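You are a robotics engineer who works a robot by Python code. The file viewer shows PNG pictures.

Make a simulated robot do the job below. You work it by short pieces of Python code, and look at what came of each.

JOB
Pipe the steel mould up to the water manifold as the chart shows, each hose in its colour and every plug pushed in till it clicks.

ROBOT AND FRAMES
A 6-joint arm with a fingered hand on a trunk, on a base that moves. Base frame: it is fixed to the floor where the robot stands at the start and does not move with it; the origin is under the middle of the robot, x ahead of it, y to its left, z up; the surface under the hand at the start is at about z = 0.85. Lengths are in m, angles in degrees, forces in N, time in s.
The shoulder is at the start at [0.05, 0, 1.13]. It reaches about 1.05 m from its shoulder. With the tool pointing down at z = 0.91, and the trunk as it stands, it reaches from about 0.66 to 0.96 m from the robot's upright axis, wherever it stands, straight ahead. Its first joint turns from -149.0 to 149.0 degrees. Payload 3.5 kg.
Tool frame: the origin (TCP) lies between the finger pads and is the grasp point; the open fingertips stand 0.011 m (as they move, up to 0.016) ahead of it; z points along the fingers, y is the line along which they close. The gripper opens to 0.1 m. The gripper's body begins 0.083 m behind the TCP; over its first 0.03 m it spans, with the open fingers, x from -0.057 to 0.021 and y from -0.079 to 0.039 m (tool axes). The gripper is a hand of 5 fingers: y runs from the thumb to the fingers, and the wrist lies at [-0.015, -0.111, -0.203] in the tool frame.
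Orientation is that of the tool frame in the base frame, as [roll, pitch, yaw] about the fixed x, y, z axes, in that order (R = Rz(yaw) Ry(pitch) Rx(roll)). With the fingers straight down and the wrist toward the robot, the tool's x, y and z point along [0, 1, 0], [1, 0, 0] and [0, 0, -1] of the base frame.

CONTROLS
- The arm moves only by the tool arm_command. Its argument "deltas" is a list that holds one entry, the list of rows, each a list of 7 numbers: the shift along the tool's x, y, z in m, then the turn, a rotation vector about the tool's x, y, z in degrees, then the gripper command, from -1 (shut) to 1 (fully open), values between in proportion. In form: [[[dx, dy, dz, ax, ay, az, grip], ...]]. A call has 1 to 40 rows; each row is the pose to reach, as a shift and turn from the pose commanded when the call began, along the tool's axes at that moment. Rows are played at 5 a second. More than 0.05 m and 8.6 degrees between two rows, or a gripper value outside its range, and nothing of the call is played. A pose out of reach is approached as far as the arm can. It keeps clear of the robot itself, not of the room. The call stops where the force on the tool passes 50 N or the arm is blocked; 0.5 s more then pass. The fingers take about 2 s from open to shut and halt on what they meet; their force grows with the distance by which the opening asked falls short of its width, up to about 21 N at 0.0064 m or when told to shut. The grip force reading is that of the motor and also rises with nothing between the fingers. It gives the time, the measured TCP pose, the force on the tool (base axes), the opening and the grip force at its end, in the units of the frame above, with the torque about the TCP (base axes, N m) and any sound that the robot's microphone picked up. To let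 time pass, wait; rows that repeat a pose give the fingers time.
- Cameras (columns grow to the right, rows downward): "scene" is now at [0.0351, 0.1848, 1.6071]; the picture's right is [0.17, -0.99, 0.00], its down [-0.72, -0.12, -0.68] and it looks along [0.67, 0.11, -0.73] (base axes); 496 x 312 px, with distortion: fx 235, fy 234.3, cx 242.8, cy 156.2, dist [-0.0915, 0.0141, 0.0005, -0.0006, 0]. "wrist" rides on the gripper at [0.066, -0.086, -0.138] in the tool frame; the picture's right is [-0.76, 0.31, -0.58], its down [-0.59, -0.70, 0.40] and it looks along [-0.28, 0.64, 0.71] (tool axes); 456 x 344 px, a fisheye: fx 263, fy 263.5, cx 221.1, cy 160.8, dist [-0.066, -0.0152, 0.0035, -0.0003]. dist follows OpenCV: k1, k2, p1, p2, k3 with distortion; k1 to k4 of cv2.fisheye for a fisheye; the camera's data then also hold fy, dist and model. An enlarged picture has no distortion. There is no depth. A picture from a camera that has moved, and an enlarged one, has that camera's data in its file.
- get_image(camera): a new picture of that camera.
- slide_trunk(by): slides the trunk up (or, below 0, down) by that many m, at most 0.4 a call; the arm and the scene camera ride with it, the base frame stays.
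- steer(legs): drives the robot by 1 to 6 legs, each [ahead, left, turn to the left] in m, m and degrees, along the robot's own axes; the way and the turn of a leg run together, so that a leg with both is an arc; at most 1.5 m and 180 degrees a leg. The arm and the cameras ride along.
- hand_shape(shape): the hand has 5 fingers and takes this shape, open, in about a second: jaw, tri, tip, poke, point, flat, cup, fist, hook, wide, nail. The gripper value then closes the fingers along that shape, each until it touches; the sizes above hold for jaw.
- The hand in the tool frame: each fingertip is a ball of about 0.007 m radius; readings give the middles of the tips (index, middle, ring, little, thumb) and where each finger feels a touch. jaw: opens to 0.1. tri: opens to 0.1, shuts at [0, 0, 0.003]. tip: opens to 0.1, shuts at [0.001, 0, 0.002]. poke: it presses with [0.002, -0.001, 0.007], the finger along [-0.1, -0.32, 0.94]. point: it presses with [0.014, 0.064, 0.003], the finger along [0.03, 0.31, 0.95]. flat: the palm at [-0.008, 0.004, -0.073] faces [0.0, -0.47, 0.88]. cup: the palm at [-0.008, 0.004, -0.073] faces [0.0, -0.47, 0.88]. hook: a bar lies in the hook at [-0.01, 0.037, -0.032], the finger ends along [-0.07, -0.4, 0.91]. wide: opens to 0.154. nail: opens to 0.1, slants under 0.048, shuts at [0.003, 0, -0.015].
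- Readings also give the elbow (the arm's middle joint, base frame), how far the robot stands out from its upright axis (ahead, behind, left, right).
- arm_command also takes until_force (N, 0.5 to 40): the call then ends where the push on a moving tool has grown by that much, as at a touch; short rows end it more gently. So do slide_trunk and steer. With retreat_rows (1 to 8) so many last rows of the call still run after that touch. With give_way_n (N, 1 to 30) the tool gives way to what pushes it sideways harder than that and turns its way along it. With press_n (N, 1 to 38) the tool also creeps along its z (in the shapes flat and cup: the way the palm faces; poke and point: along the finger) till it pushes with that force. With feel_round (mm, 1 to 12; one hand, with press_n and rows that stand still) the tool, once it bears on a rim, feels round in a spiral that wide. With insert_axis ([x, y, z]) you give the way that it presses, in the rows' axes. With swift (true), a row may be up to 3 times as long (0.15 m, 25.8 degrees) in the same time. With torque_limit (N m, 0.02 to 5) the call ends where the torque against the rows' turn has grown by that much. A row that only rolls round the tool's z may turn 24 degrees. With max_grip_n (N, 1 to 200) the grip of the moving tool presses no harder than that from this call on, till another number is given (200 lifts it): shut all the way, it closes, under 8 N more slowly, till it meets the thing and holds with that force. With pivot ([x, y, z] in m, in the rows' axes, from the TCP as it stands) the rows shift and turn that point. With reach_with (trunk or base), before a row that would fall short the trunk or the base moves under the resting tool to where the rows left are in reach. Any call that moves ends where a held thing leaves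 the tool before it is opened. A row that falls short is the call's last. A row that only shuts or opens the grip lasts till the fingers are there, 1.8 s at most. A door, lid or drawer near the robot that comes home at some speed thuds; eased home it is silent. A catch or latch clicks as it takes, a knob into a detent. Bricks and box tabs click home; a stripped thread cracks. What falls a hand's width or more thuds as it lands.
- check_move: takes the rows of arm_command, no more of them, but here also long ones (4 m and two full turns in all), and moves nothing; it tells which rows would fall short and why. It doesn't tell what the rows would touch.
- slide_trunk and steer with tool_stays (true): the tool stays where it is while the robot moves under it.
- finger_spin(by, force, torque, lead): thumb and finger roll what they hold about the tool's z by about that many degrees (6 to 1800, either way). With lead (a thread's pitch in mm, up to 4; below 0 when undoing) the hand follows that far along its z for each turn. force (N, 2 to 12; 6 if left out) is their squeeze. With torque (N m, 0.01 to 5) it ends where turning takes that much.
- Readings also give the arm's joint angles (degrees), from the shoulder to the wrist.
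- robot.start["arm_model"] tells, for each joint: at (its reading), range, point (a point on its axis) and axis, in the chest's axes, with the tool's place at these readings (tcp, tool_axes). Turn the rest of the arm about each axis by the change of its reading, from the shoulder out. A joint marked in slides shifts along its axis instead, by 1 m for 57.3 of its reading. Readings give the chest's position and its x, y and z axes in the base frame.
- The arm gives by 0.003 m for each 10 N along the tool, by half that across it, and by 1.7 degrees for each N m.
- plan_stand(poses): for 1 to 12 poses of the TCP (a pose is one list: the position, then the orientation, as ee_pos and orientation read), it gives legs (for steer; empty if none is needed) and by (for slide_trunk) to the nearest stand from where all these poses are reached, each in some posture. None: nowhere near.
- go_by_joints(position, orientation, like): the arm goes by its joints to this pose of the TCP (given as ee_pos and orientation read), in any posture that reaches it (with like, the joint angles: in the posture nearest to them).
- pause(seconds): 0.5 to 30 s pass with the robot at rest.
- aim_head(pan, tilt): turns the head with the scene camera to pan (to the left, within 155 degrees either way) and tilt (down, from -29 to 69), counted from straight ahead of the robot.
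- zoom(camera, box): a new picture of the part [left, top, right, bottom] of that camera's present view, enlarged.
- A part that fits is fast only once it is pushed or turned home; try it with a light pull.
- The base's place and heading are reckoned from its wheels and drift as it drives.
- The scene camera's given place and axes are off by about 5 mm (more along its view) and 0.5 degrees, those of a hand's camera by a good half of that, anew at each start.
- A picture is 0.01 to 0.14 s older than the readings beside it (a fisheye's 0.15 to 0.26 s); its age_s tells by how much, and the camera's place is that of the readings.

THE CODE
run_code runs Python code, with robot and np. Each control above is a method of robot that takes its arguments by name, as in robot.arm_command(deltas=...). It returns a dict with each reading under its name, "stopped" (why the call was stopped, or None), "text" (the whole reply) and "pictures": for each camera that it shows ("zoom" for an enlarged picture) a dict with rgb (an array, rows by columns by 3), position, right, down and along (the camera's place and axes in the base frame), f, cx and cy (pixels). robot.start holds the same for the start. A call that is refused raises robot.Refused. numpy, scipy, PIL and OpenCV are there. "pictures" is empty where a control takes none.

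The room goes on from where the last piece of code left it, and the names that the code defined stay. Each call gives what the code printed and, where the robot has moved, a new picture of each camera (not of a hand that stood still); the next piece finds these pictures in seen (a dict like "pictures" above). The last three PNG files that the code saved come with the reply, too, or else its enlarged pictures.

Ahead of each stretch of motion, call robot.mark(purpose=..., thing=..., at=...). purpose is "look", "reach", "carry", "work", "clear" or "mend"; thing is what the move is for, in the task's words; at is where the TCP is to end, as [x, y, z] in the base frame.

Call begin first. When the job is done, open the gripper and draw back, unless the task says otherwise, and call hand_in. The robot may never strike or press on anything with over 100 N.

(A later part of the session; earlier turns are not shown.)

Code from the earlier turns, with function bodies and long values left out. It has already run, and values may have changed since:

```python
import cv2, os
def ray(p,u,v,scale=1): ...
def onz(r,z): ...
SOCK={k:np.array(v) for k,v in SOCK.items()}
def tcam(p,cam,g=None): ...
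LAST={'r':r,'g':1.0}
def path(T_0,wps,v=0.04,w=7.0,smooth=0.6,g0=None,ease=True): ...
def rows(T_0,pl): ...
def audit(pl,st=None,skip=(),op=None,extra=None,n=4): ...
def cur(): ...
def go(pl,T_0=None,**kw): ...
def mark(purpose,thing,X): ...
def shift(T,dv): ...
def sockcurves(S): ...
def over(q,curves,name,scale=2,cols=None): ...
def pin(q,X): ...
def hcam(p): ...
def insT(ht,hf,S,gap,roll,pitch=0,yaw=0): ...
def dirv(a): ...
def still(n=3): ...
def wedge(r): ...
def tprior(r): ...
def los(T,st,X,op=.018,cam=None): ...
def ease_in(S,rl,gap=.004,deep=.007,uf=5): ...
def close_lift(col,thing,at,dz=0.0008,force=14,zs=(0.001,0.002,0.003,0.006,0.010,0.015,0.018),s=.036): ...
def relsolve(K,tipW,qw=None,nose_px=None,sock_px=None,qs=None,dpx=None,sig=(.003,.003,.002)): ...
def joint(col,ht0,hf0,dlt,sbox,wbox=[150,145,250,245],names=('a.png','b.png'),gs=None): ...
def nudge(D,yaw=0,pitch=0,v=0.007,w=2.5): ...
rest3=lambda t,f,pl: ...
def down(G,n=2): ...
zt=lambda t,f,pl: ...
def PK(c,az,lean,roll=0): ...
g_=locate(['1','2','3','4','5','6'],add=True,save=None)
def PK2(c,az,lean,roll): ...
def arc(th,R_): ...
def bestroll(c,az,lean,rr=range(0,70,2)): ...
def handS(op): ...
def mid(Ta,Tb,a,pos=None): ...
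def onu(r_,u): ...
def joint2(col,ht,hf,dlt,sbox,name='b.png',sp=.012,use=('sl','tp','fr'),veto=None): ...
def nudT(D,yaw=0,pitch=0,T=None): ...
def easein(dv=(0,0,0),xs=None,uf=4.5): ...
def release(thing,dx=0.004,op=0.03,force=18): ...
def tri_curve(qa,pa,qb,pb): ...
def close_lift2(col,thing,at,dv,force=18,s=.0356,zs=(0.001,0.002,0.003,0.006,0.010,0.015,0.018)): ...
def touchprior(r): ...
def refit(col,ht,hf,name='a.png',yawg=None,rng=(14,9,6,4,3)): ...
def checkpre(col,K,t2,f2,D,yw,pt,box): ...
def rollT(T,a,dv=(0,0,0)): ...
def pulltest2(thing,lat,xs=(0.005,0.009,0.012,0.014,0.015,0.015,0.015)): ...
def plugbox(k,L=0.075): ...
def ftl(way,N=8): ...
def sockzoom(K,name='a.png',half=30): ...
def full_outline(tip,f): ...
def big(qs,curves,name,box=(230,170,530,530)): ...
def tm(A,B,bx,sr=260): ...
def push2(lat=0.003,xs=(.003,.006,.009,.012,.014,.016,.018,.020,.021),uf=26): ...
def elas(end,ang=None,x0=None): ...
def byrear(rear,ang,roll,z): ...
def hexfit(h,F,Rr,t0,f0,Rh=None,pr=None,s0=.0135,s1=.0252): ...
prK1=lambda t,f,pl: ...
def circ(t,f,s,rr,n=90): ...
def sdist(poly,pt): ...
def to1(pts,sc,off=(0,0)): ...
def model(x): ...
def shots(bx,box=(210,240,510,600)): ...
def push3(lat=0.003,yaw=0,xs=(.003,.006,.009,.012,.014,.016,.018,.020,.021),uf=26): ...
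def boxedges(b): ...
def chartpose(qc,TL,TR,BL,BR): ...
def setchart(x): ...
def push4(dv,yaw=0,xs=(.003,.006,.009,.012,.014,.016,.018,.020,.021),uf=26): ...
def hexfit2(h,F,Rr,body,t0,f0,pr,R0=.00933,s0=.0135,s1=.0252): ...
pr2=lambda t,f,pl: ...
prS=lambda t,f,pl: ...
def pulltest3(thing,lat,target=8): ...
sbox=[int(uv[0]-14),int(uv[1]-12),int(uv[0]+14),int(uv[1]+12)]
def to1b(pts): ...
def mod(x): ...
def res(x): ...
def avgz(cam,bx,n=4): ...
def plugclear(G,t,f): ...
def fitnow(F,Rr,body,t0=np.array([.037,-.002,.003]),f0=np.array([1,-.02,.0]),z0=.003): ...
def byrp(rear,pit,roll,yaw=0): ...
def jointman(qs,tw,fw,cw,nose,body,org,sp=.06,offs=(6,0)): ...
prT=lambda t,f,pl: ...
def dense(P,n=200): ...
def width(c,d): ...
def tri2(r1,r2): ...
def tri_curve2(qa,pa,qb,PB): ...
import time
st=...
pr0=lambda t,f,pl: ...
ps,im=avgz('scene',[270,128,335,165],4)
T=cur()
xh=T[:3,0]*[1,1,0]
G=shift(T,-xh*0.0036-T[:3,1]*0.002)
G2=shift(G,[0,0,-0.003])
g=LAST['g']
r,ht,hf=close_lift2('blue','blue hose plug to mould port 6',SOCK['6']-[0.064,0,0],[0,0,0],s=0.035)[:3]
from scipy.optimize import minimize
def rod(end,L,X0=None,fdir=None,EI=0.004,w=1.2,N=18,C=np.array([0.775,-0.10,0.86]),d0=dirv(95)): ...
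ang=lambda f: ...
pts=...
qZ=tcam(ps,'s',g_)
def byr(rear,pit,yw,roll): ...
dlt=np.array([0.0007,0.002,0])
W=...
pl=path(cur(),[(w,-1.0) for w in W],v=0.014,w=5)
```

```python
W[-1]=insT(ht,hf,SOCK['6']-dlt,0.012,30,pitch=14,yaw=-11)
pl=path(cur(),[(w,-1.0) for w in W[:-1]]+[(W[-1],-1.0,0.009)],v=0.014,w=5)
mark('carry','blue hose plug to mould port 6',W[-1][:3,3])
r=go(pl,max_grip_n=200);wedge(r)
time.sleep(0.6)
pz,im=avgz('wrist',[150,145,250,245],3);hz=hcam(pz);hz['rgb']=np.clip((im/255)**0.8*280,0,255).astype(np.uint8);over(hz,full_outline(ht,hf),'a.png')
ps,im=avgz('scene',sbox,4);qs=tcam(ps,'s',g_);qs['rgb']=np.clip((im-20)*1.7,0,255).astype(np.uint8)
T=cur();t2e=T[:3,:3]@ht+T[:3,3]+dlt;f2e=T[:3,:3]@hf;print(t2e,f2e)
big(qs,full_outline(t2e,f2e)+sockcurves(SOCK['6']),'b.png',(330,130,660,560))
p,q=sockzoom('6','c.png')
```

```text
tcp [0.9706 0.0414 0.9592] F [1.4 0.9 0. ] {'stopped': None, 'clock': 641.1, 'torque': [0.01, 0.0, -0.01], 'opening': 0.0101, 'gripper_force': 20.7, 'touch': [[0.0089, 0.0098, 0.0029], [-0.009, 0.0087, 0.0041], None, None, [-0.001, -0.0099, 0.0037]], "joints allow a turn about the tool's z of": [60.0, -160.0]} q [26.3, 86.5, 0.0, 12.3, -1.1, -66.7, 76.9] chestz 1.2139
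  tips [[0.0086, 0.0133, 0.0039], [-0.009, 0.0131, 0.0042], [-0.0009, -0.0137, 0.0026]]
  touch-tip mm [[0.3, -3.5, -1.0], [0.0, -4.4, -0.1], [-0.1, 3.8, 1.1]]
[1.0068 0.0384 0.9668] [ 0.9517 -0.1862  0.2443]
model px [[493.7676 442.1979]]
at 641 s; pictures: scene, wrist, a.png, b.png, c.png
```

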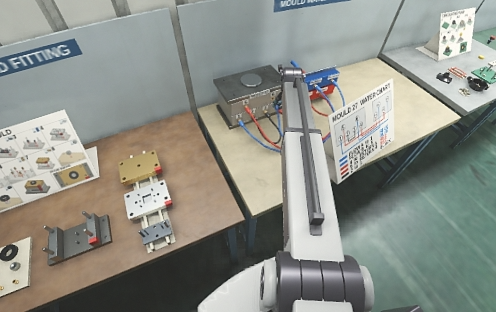

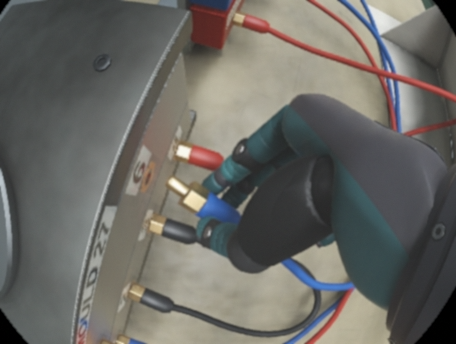

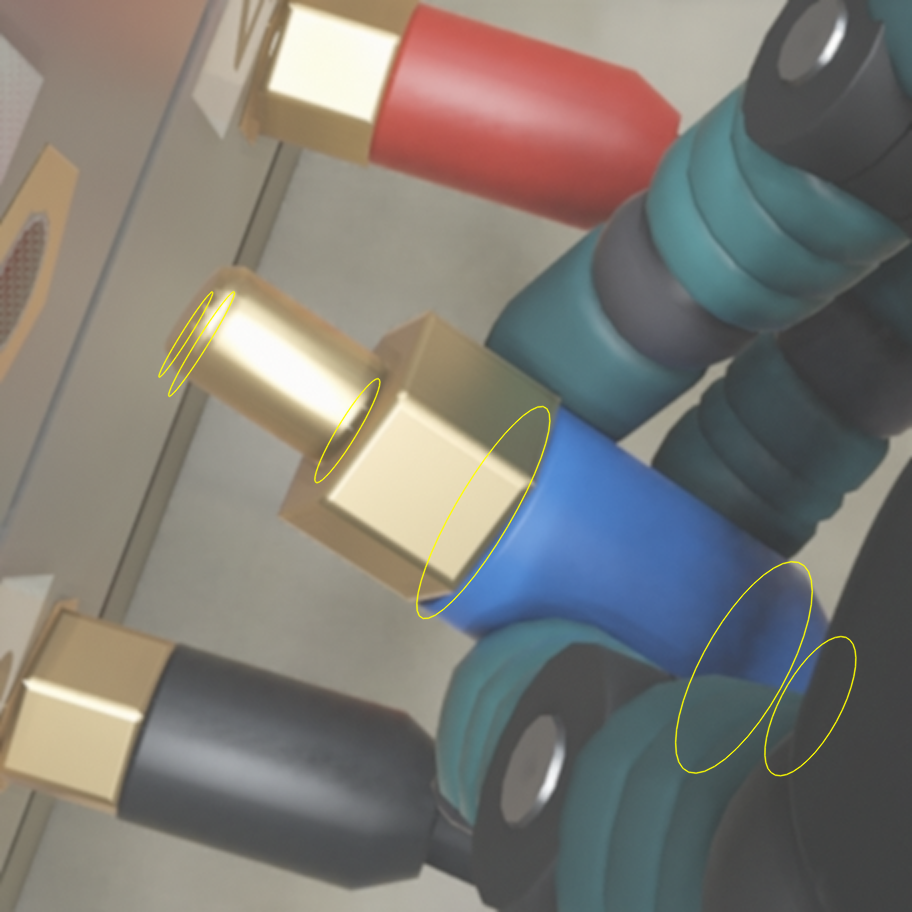

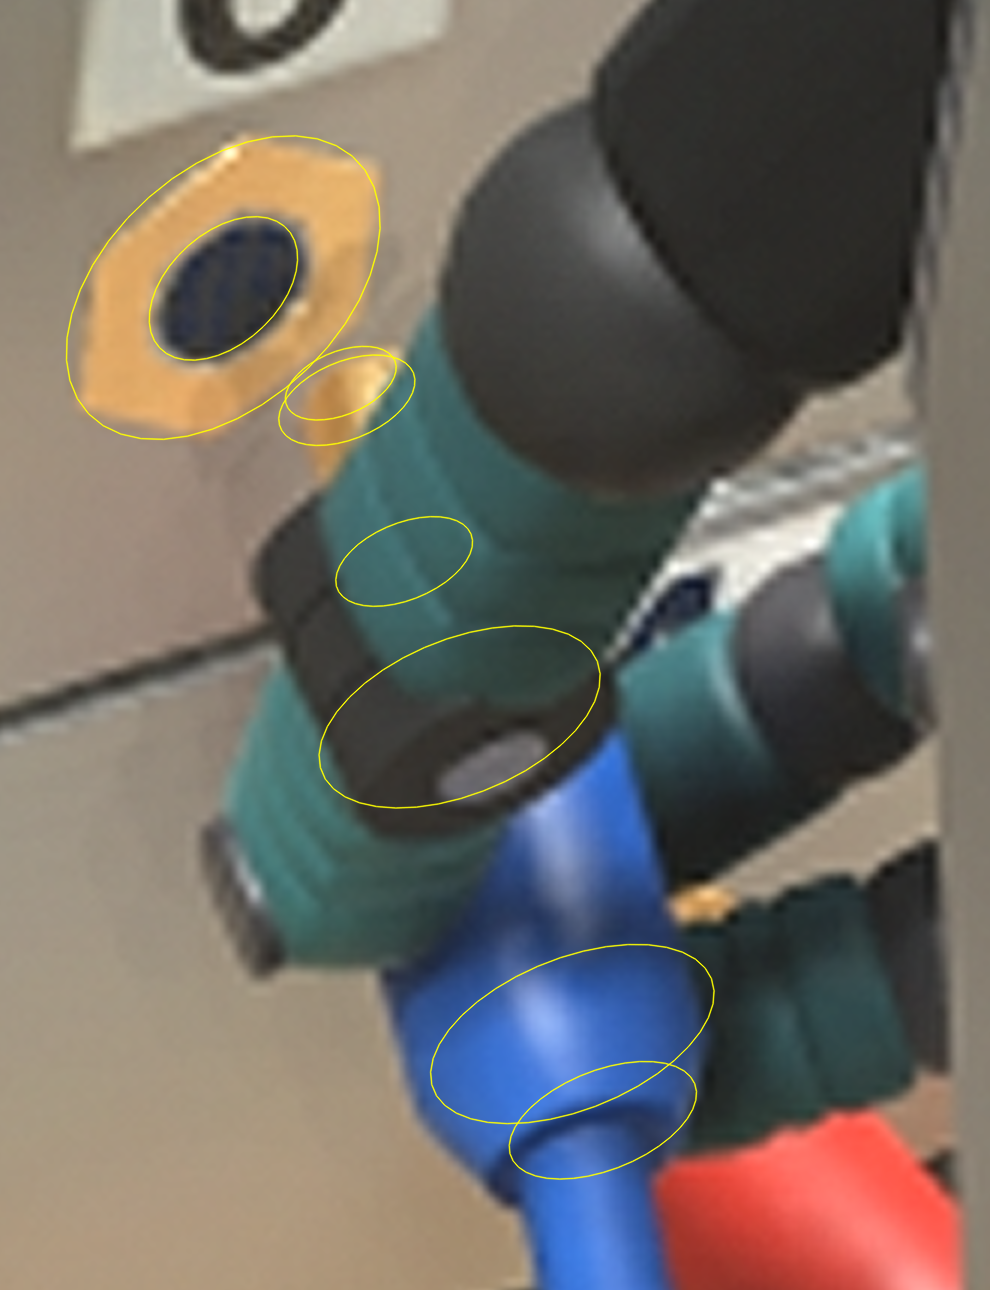

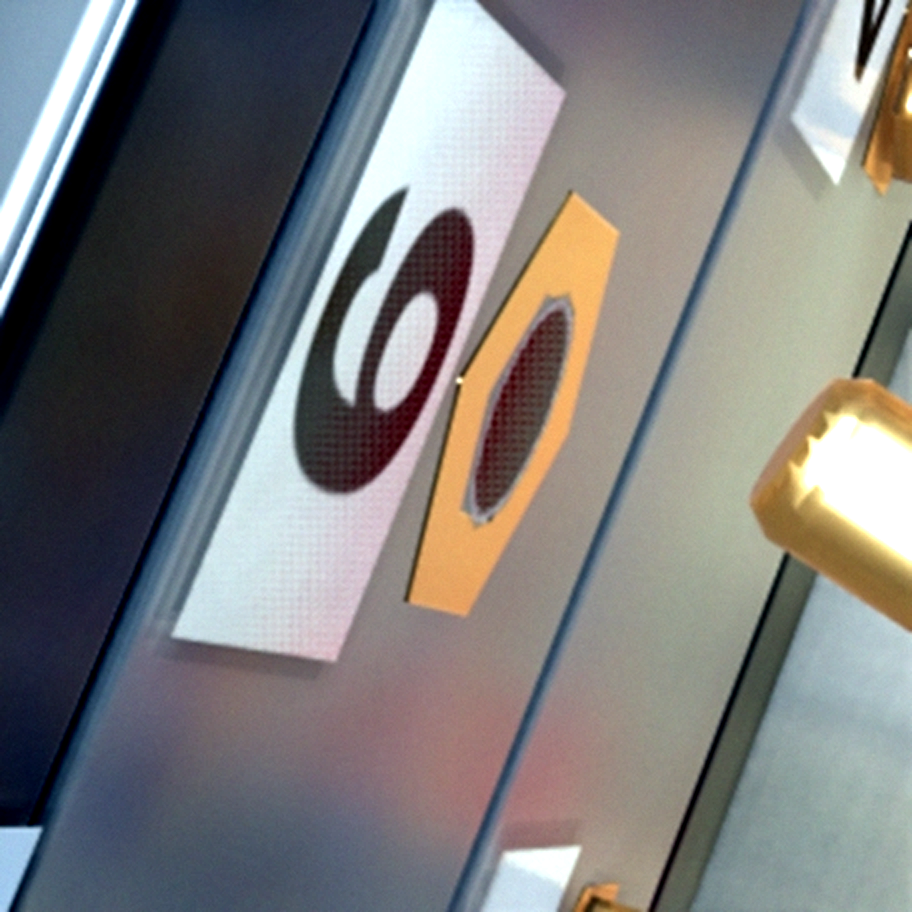

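```python
dlt=SOCK['6']-onz(ray(q,520,410,2),SOCK['6'][2]);print('dlt',dlt)
t3,f3=fitnow([(431,312),(402,394),(326,498),(280,513)],[(559,401),(535,485),(455,582),(409,599)],[(620,442),(700,498),(790,557),(470,636)],ht,hf,.003)
t4,f4=refit('blue',t3,f3,'c.png')
T=cur();t3=t3+f3*0.0003;tw=T[:3,:3]@t3+T[:3,3]+dlt;fw=T[:3,:3]@f3;print('world',tw,fw,ang(fw),'edge fit',T[:3,:3]@t4+T[:3,3]+dlt,ang(T[:3,:3]@f4))
cw=T[:3,:3]@hz['position']+T[:3,3]+dlt
t2,f2=jointman(qs,tw,fw,cw,[(298,410),(312,383),(340,362),(375,350),(398,352),(310,455),(320,478)],[(620,740),(650,850),(675,920),(700,990),(385,980),(400,1040),(418,1110),(455,1160),(497,1195)],(330,130),sp=.03)
big(qs,full_outline(t2,f2)+sockcurves(SOCK['6']),'b.png',(330,130,660,560))
ht=T[:3,:3].T@(t2-dlt-T[:3,3]);hf=T[:3,:3].T@f2;print(ht,hf)
over(hz,full_outline(ht,hf),'a.png')
```

```text
dlt [0.0006 0.0018 0.    ]
cost 7.3 11.7 [0.0363 0.     0.005 ] [ 0.9987 -0.002   0.05  ] [ 0.3 -1.1 -0.4 -0.6 -1.8  0.9  0.   0.6  0.5 -1.7  0.5 -0.9  1.1  2.5  0.6 -0.4  0.9  0.2  0.9  0.3  1.2  1.3]
in-hand 2.9 [array([0.0083, 0.0001, 0.0036]), array([-0.0007,  0.0001,  0.0032]), array([-0.0097,  0.0001,  0.0027])]
world [array([1.0057, 0.0345, 0.9669]), array([0.9931, 0.0375, 0.9631]), array([0.9824, 0.0401, 0.9598]), array([0.9603, 0.0455, 0.953 ]), array([0.9545, 0.0469, 0.9512])]
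edges 73 rms 0.63 prior [-0.3  0.8] tip [ 0.0369 -0.0009  0.0039] dir [ 0.9993 -0.0116  0.0354] ctr [-0.0011 -0.0004  0.0025]
world [1.0065 0.0362 0.967 ] [ 0.9311 -0.2267  0.2857] (17, -14) edge fit [1.0064 0.0364 0.9685] (18, -14)
[ 0.0011 -0.0096 -0.0006 -0.0045  0.0002] [ 1.2  0.6  0.1  0.2 -0.7 -0.2 -1.1 -1.5 -2.  -0.7  0.6 -1.6 -1.1 -0.7  0.9 -0.3 -0.3 -1.4 -0.7  0.5]
joint [1.0068 0.0368 0.9661] [ 0.9296 -0.2216  0.2945] pitch 17.1 yaw -13.4
[ 0.0364 -0.0001  0.0062] [ 0.999  -0.0106  0.0443]
at 641 s; pictures: c.png, b.png, a.png
```

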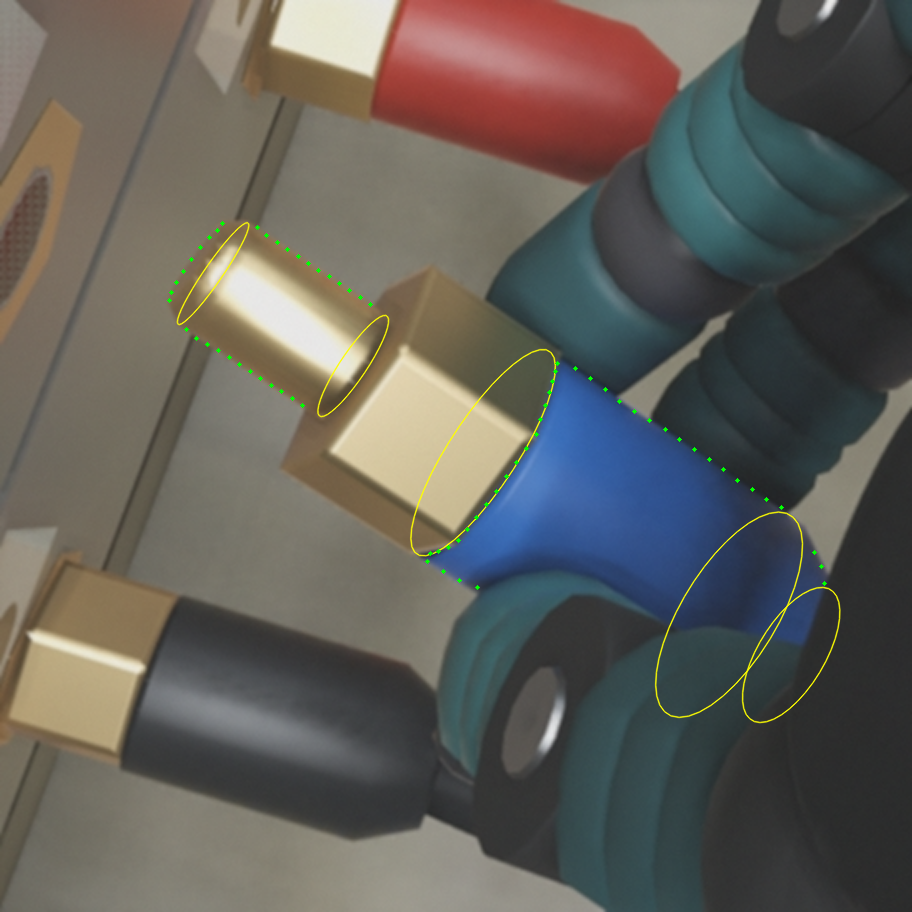

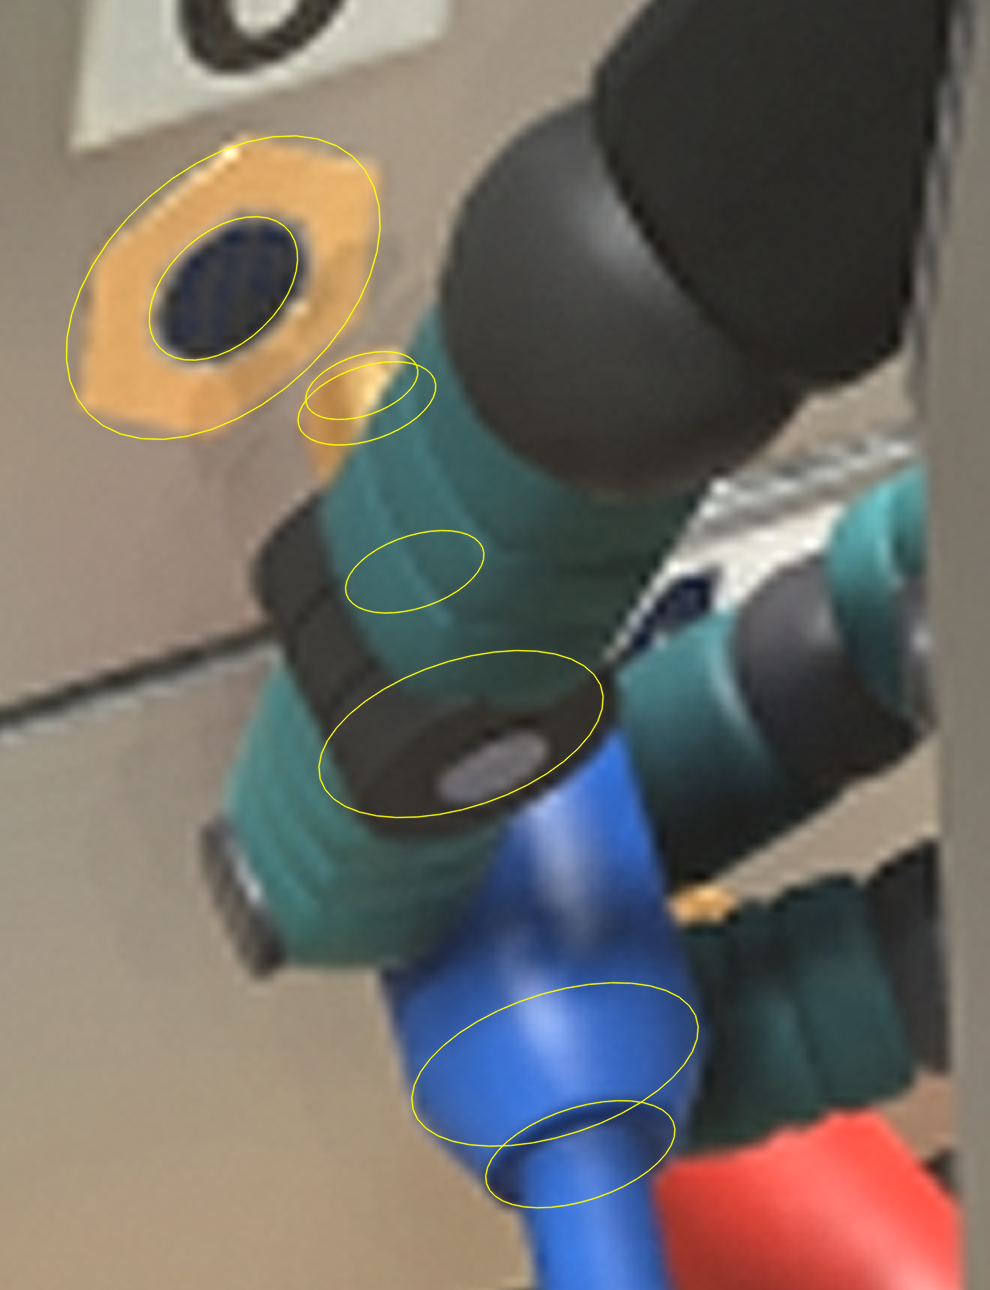

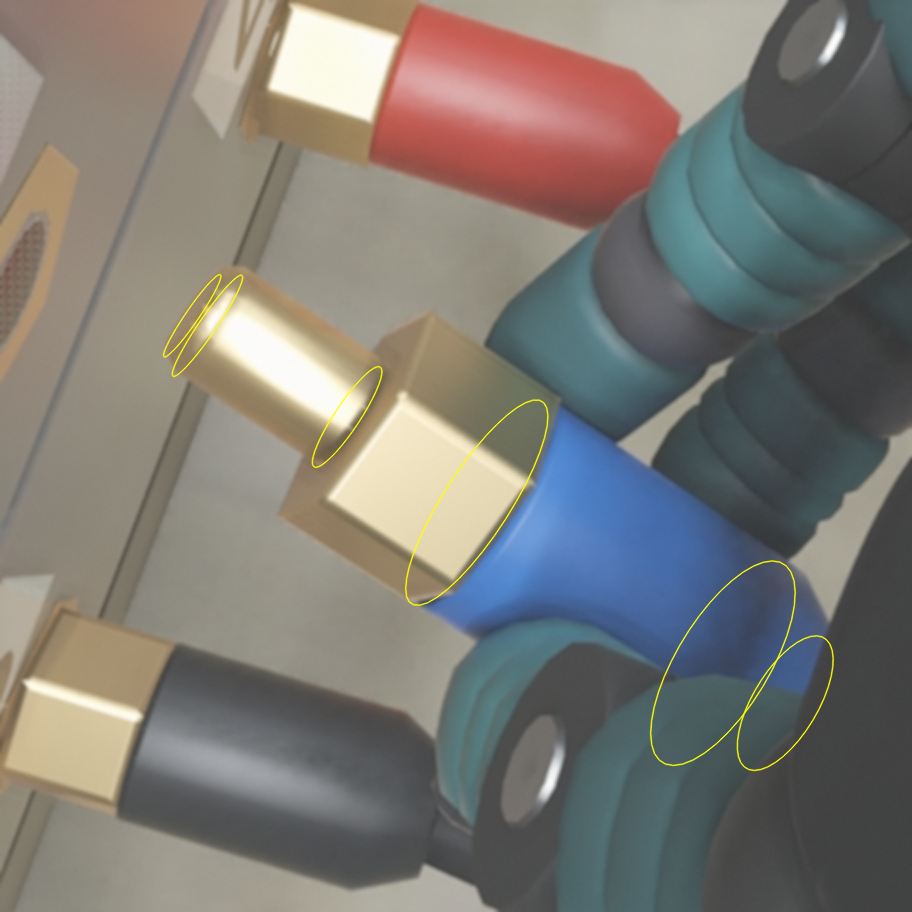

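```python
mark('work','blue hose plug into mould port 6',SOCK['6']-[0.024,0,0])
T=cur();t2=np.array([1.0067,0.0366,0.9663]);ht=T[:3,:3].T@(t2-dlt-T[:3,3])
qsA,hzA,qA_=qs,hz,q
D=SOCK['6']+[-0.004,-0.0004,0.0005]-t2;print(D)
r=go([(shift(T,D*a_),-1.0) for a_ in(0.3,0.7,1,1)],T_0=T);wedge(r)
time.sleep(0.5)
pz,im=avgz('wrist',[140,145,240,245],3);hz=hcam(pz);hz['rgb']=np.clip((im/255)**0.8*280,0,255).astype(np.uint8);over(hz,full_outline(ht,hf),'a.png')
ps,im=avgz('scene',sbox,5);qs=tcam(ps,'s',g_);qs['rgb']=np.clip((im-20)*1.7,0,255).astype(np.uint8)
T=cur();t2e=T[:3,:3]@ht+T[:3,3]+dlt;f2e=T[:3,:3]@hf;print(t2e-SOCK['6'],f2e)
big(qs,full_outline(t2e,f2e)+sockcurves(SOCK['6']),'b.png',(330,130,660,560))
p,q=sockzoom('6','c.png')
```

```text
[ 0.0089  0.0022 -0.0008]
tcp [0.9793 0.043  0.9567] F [ 1.2 -0.5 -0.1] {'stopped': None, 'clock': 642.1, 'torque': [-0.01, 0.0, 0.03], 'opening': 0.0101, 'gripper_force': 20.7, 'touch': [[0.009, 0.0091, 0.0031], [-0.0087, 0.0087, 0.0041], None, None, [-0.0014, -0.0095, 0.0031]], "joints allow a turn about the tool's z of": [60.0, -160.0]} q [25.8, 86.4, 0.0, 12.7, -1.4, -66.6, 77.5] chestz 1.2139
  tips [[0.0086, 0.0133, 0.0039], [-0.009, 0.0131, 0.0042], [-0.0009, -0.0137, 0.0026]]
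  touch-tip mm [[0.4, -4.2, -0.8], [0.3, -4.4, -0.1], [-0.5, 4.2, 0.5]]
[-0.0042 -0.0011 -0.0011] [ 0.9287 -0.223   0.2963]
model px [[481.4746 445.9732]]
at 642 s; pictures: scene, wrist, a.png, b.png, c.png
```

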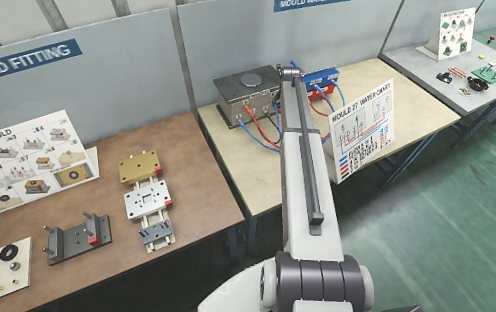

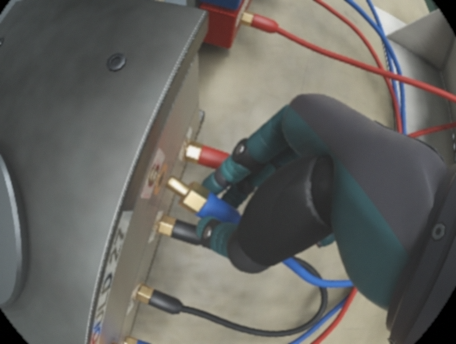

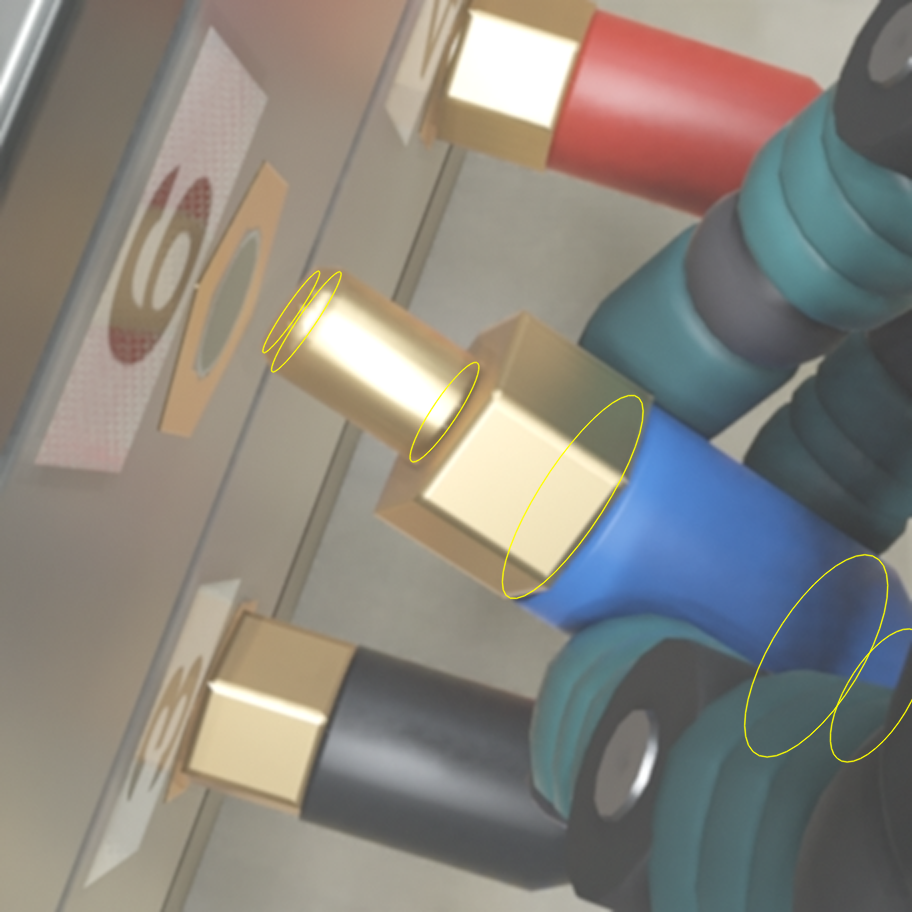

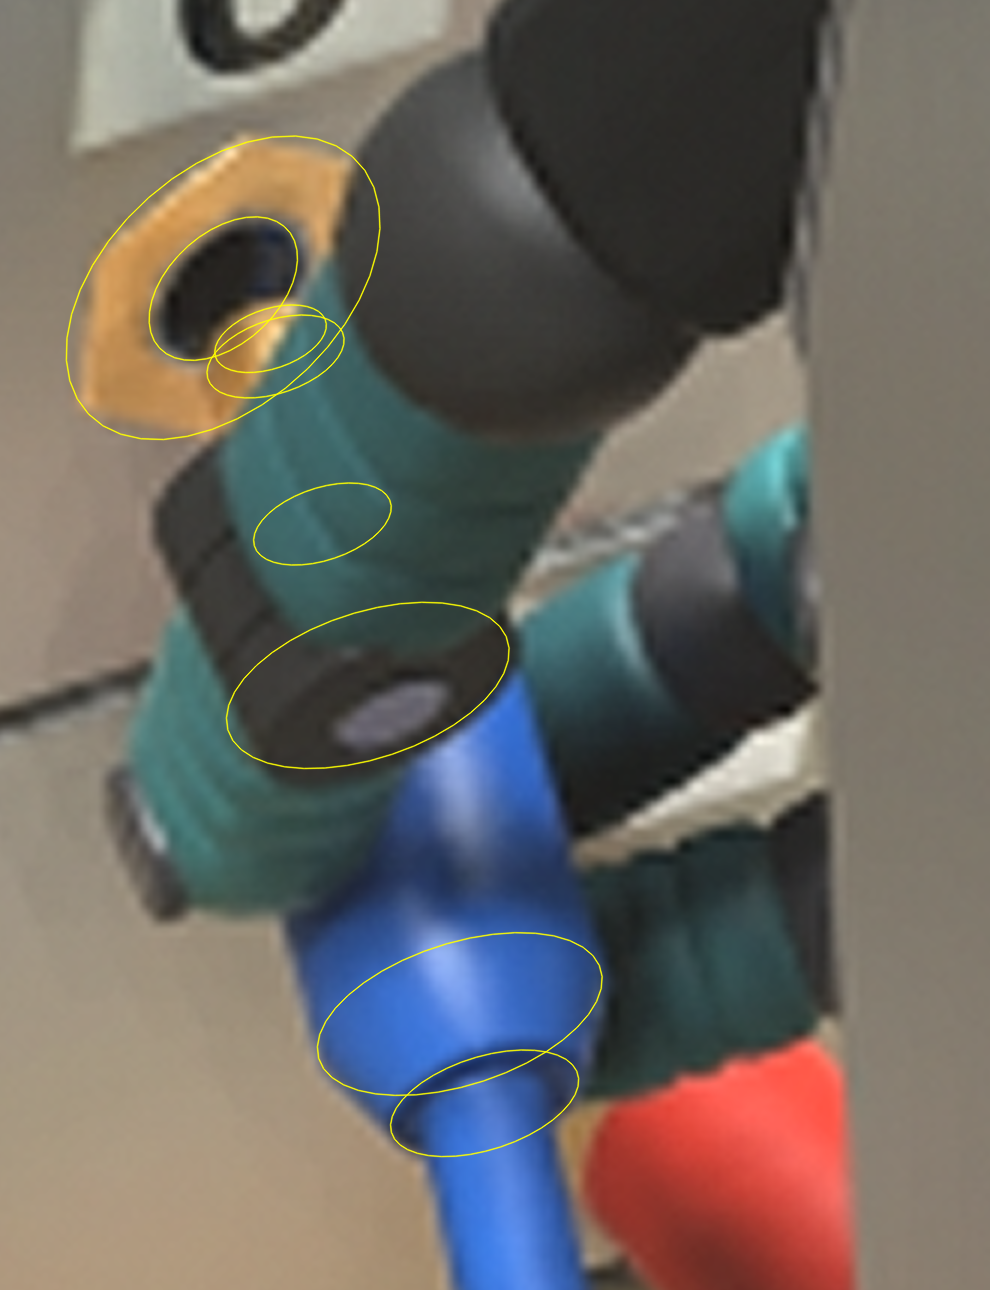

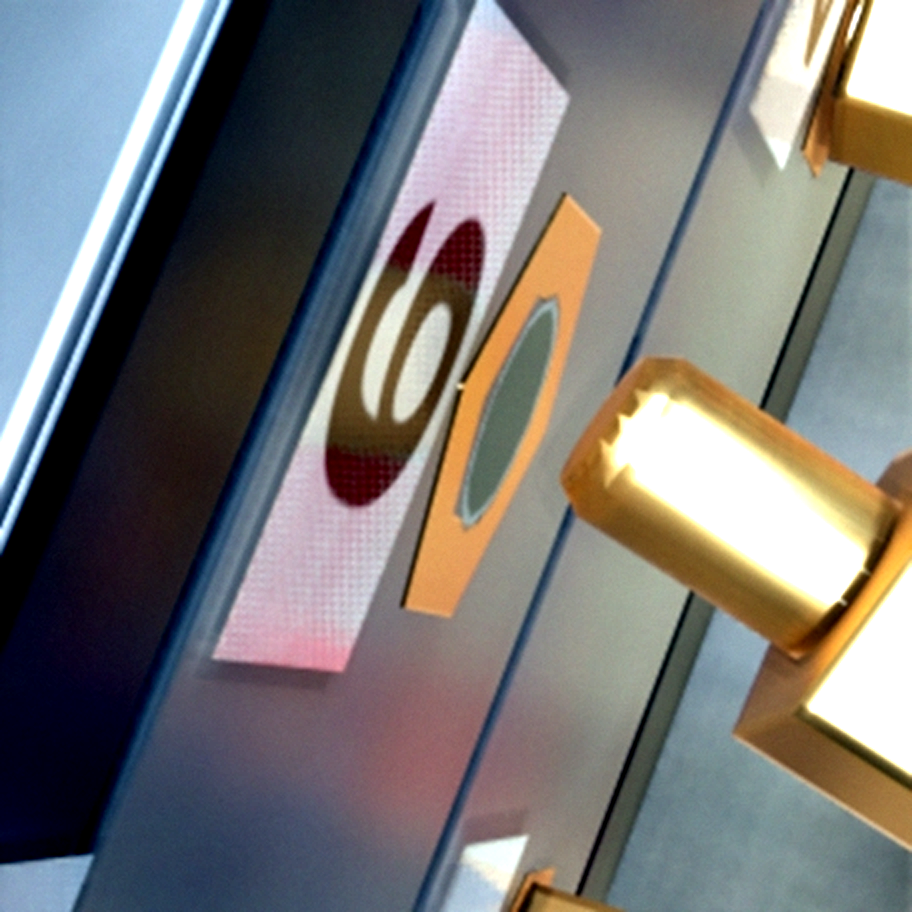

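```python
d2=SOCK['6']-onz(ray(q,508.5,412,2),SOCK['6'][2]);print('dlt',d2)
for z in(-0.002,-0.001,0,0.001):
    X=onz(ray(q,604,419,2),SOCK['6'][2]+z)+d2;print(z,(X-SOCK['6']).round(4),(pin(qs,X)[0]*6+2.5-np.array([330,130])*3+[6,0]).round(0))
A=qsA['rgb'];B=qs['rgb']
A6_,B6_=[cv2.resize(I,None,fx=6,fy=6,interpolation=cv2.INTER_CUBIC)[390:1680,990:1980] for I in(A,B)]
print(tm(A6_,B6_,(400,950,700,1230)),tm(A6_,B6_,(200,700,560,980)))
big(qs,[],'b.png',(350,170,470,290))
q['rgb']=p['rgb'];T=cur();over(q,full_outline(T[:3,:3]@ht+T[:3,3],T[:3,:3]@hf)+sockcurves(SOCK['6']-d2),'c.png')
```

```text
dlt [0.0006 0.0019 0.    ]
-0.002 [-0.0039 -0.0012 -0.002 ] [275. 346.]
-0.001 [-0.0041 -0.0012 -0.001 ] [277. 335.]
0 [-0.0043 -0.0012  0.    ] [280. 324.]
0.001 [-0.0044 -0.0011  0.001 ] [282. 312.]
((-97, -55), 0.98) ((-98, -54), 0.97)
at 642 s; pictures: b.png, c.png
```

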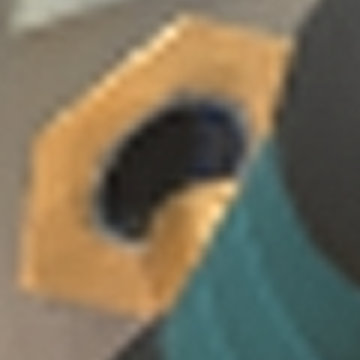

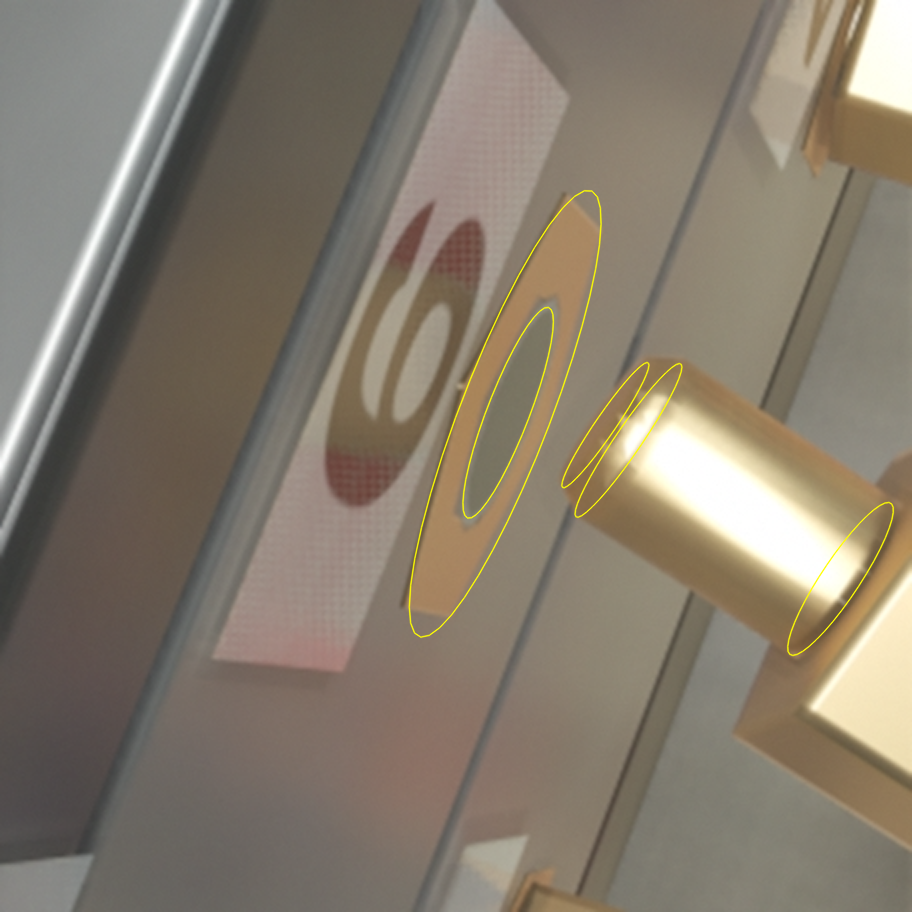

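```python
qsB=qs;T=cur();Tb=T.copy()
lat=np.array([0,0.0009,0.0012])
pl=[(shift(T,np.array([x,0,0])+lat),-1.0) for x in(0.0005,0.001,0.0025,0.004,0.0055,0.0067,0.0067)]
r=go(pl,T_0=T,until_force=3);wedge(r);print('moved',cur()[:3,3]-T[:3,3])
time.sleep(0.3)
def look6():
    global hz,qs,q,p,t2e,f2e
    pz,im=avgz('wrist',[140,145,240,245],3);hz=hcam(pz);hz['rgb']=np.clip((im/255)**0.8*280,0,255).astype(np.uint8);over(hz,full_outline(ht,hf),'a.png')
    ps,im=avgz('scene',sbox,5);qs=tcam(ps,'s',g_);qs['rgb']=np.clip((im-20)*1.7,0,255).astype(np.uint8)
    T=cur();t2e=T[:3,:3]@ht+T[:3,3]+dlt;f2e=T[:3,:3]@hf;print('tip-sock',t2e-SOCK['6'],ang(f2e))
    big(qs,full_outline(t2e,f2e)+sockcurves(SOCK['6']),'b.png',(330,130,660,560))
look6();p,q=sockzoom('6','c.png')
```

```text
tcp [0.984  0.0438 0.9588] F [ 0.1 -1.3 -1.8] {'stopped': "stopped in row 7: the force on the tool changed by as much as was asked; the commanded pose now lies on the row's line, as far along as the tool got", 'clock': 644.3, 'torque': [-0.01, 0.0, -0.05], 'opening': 0.0095, 'gripper_force': 20.9, 'touch': [[0.0075, 0.0081, 0.0033], [-0.0088, 0.0079, 0.0039], None, None, [-0.0018, -0.0091, 0.0032]], "joints allow a turn about the tool's z of": [60.0, -160.0], 'stopped in row 7': "the force on the tool changed by as much as was asked; the commanded pose now lies on the row's line, as far along as the tool got"} q [25.5, 86.6, 0.0, 13.0, -1.5, -66.8, 77.9] chestz 1.2139
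  tips [[0.0075, 0.0117, 0.0033], [-0.009, 0.0131, 0.0042], [-0.0009, -0.0137, 0.0026]]
  touch-tip mm [[0.0, -3.6, 0.0], [0.2, -5.2, -0.3], [-0.9, 4.6, 0.6]]
moved [0.0048 0.0009 0.0021]
tip-sock [ 0.0005 -0.0004  0.0009] (17, -14)
model px [[476.8889 445.6615]]
at 644 s; pictures: scene, wrist, a.png, b.png, c.png
```

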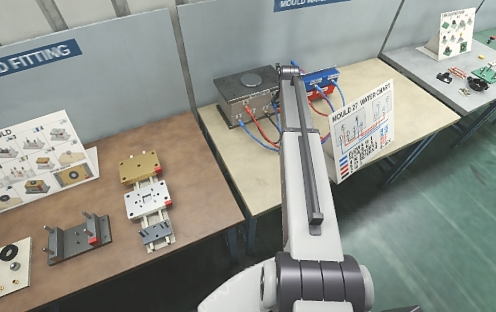

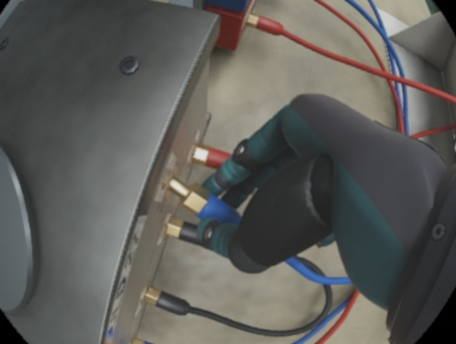

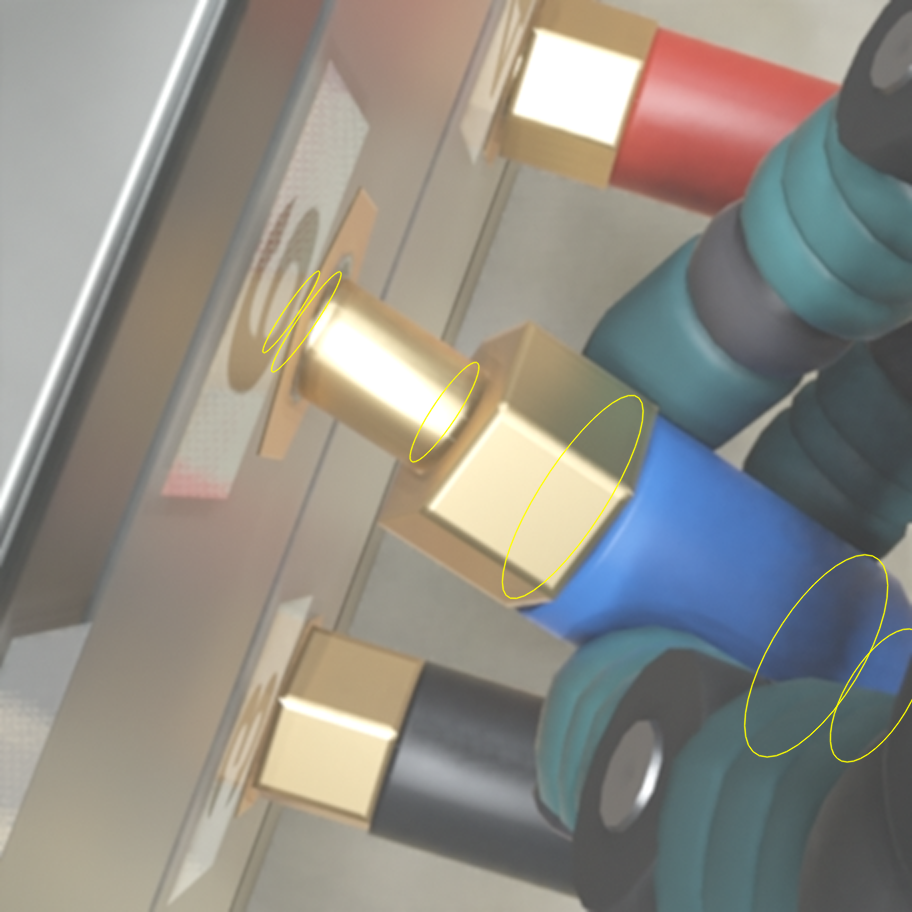

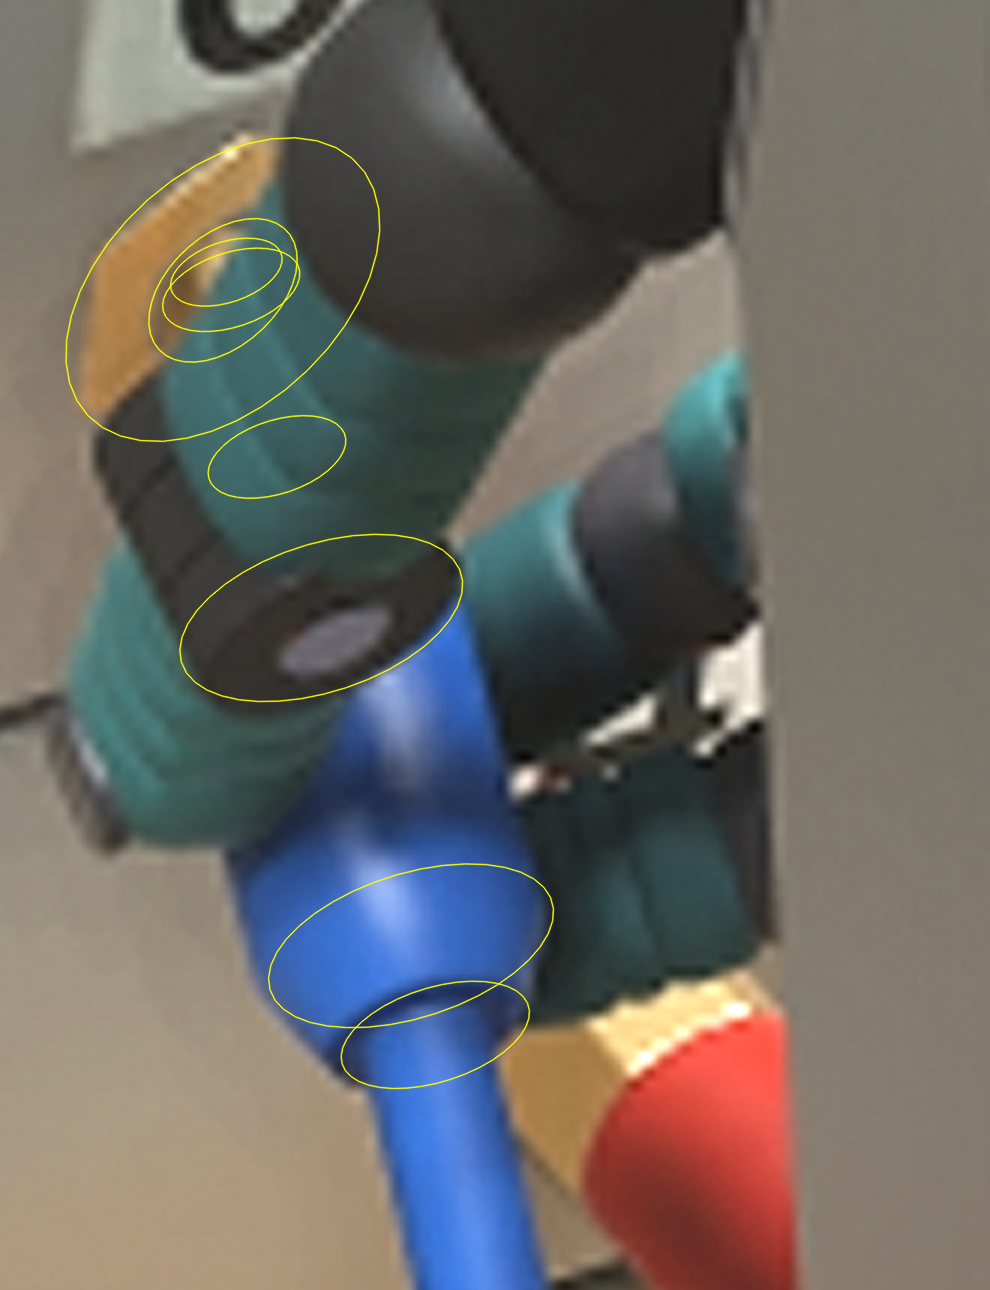

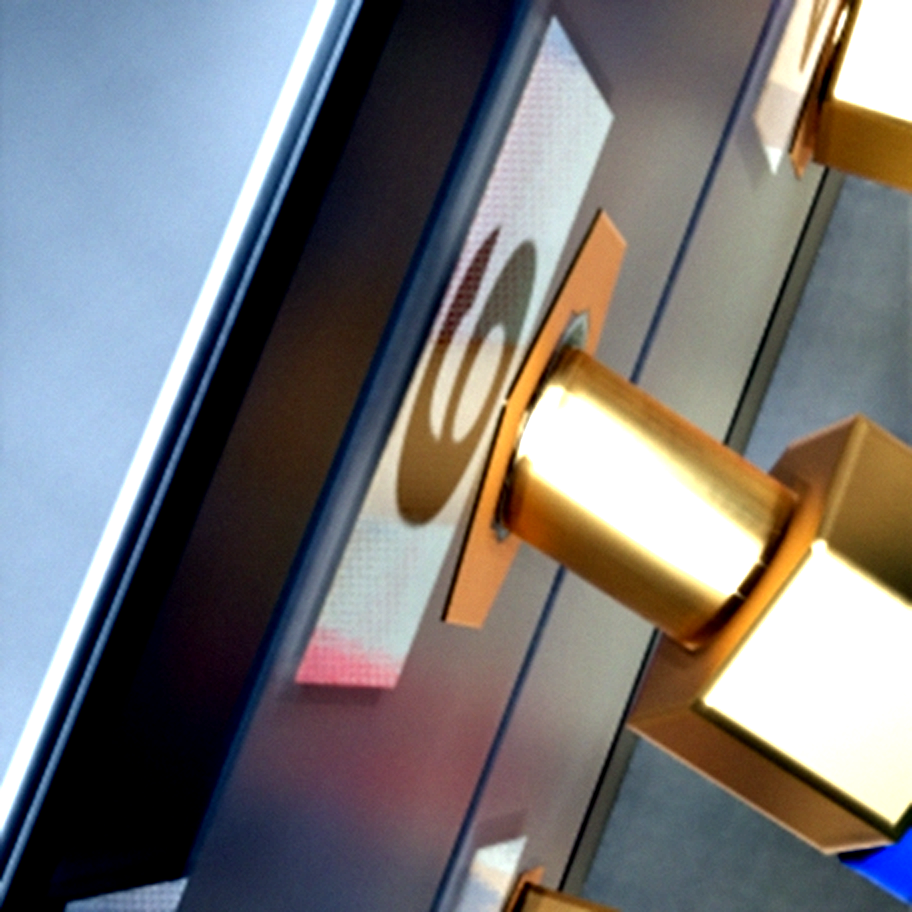

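```python
d2=SOCK['6']-onz(ray(q,541,428,2),SOCK['6'][2]);print('dlt',d2)
t3,f3=fitnow([(529,322),(502,404),(426,508),(379,523)],[(658,411),(633,493),(553,591),(510,608)],[(715,448),(800,507),(570,642)],ht,hf,.004)
T=cur();tw=T[:3,:3]@(t3+f3*.0003)+T[:3,3]+d2;fw=T[:3,:3]@f3;print('tip-sock',tw-SOCK['6'],ang(fw))
A6_,B6_=[cv2.resize(I,None,fx=6,fy=6,interpolation=cv2.INTER_CUBIC)[390:1680,990:1980] for I in(qsB['rgb'],qs['rgb'])]
print(tm(A6_,B6_,(300,900,600,1180)),tm(A6_,B6_,(100,640,460,920)))
print([((pin(qs,tw+ax*.001)-pin(qs,tw))*6).round(1) for ax in np.eye(3)])
q['rgb']=p['rgb'];over(q,full_outline(tw-d2,fw)+sockcurves(SOCK['6']-d2),'c.png')
```

```text
dlt [0.0025 0.0018 0.    ]
cost 5.6 10.4 [ 0.0354 -0.0003  0.0054] [ 0.9985 -0.0013  0.0542] [ 0.6 -0.7 -0.6 -0.5 -1.5  0.5  0.9  0.2 -0.2 -1.9  0.5 -0.6  1.6  2.   0.1 -1.   0.5 -0.5  1.6  1.   0.6]
in-hand 3.1 [array([ 0.0074, -0.0003,  0.0039]), array([-0.0016, -0.0003,  0.0034]), array([-0.0106, -0.0003,  0.0029])]
world [array([1.0184, 0.0373, 0.9661]), array([1.0059, 0.0405, 0.9623]), array([0.9952, 0.0431, 0.959 ]), array([0.9731, 0.0486, 0.9524]), array([0.9672, 0.0501, 0.9506])]
tip-sock [ 0.0016 -0.0001  0.0012] (16, -14)
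((-60, -69), 0.99) ((-59, -71), 0.96)
[array([[-8. , -9.4]]), array([[-14.2,   4.4]]), array([[  1.6, -13.1]])]
at 644 s; pictures: c.png
```

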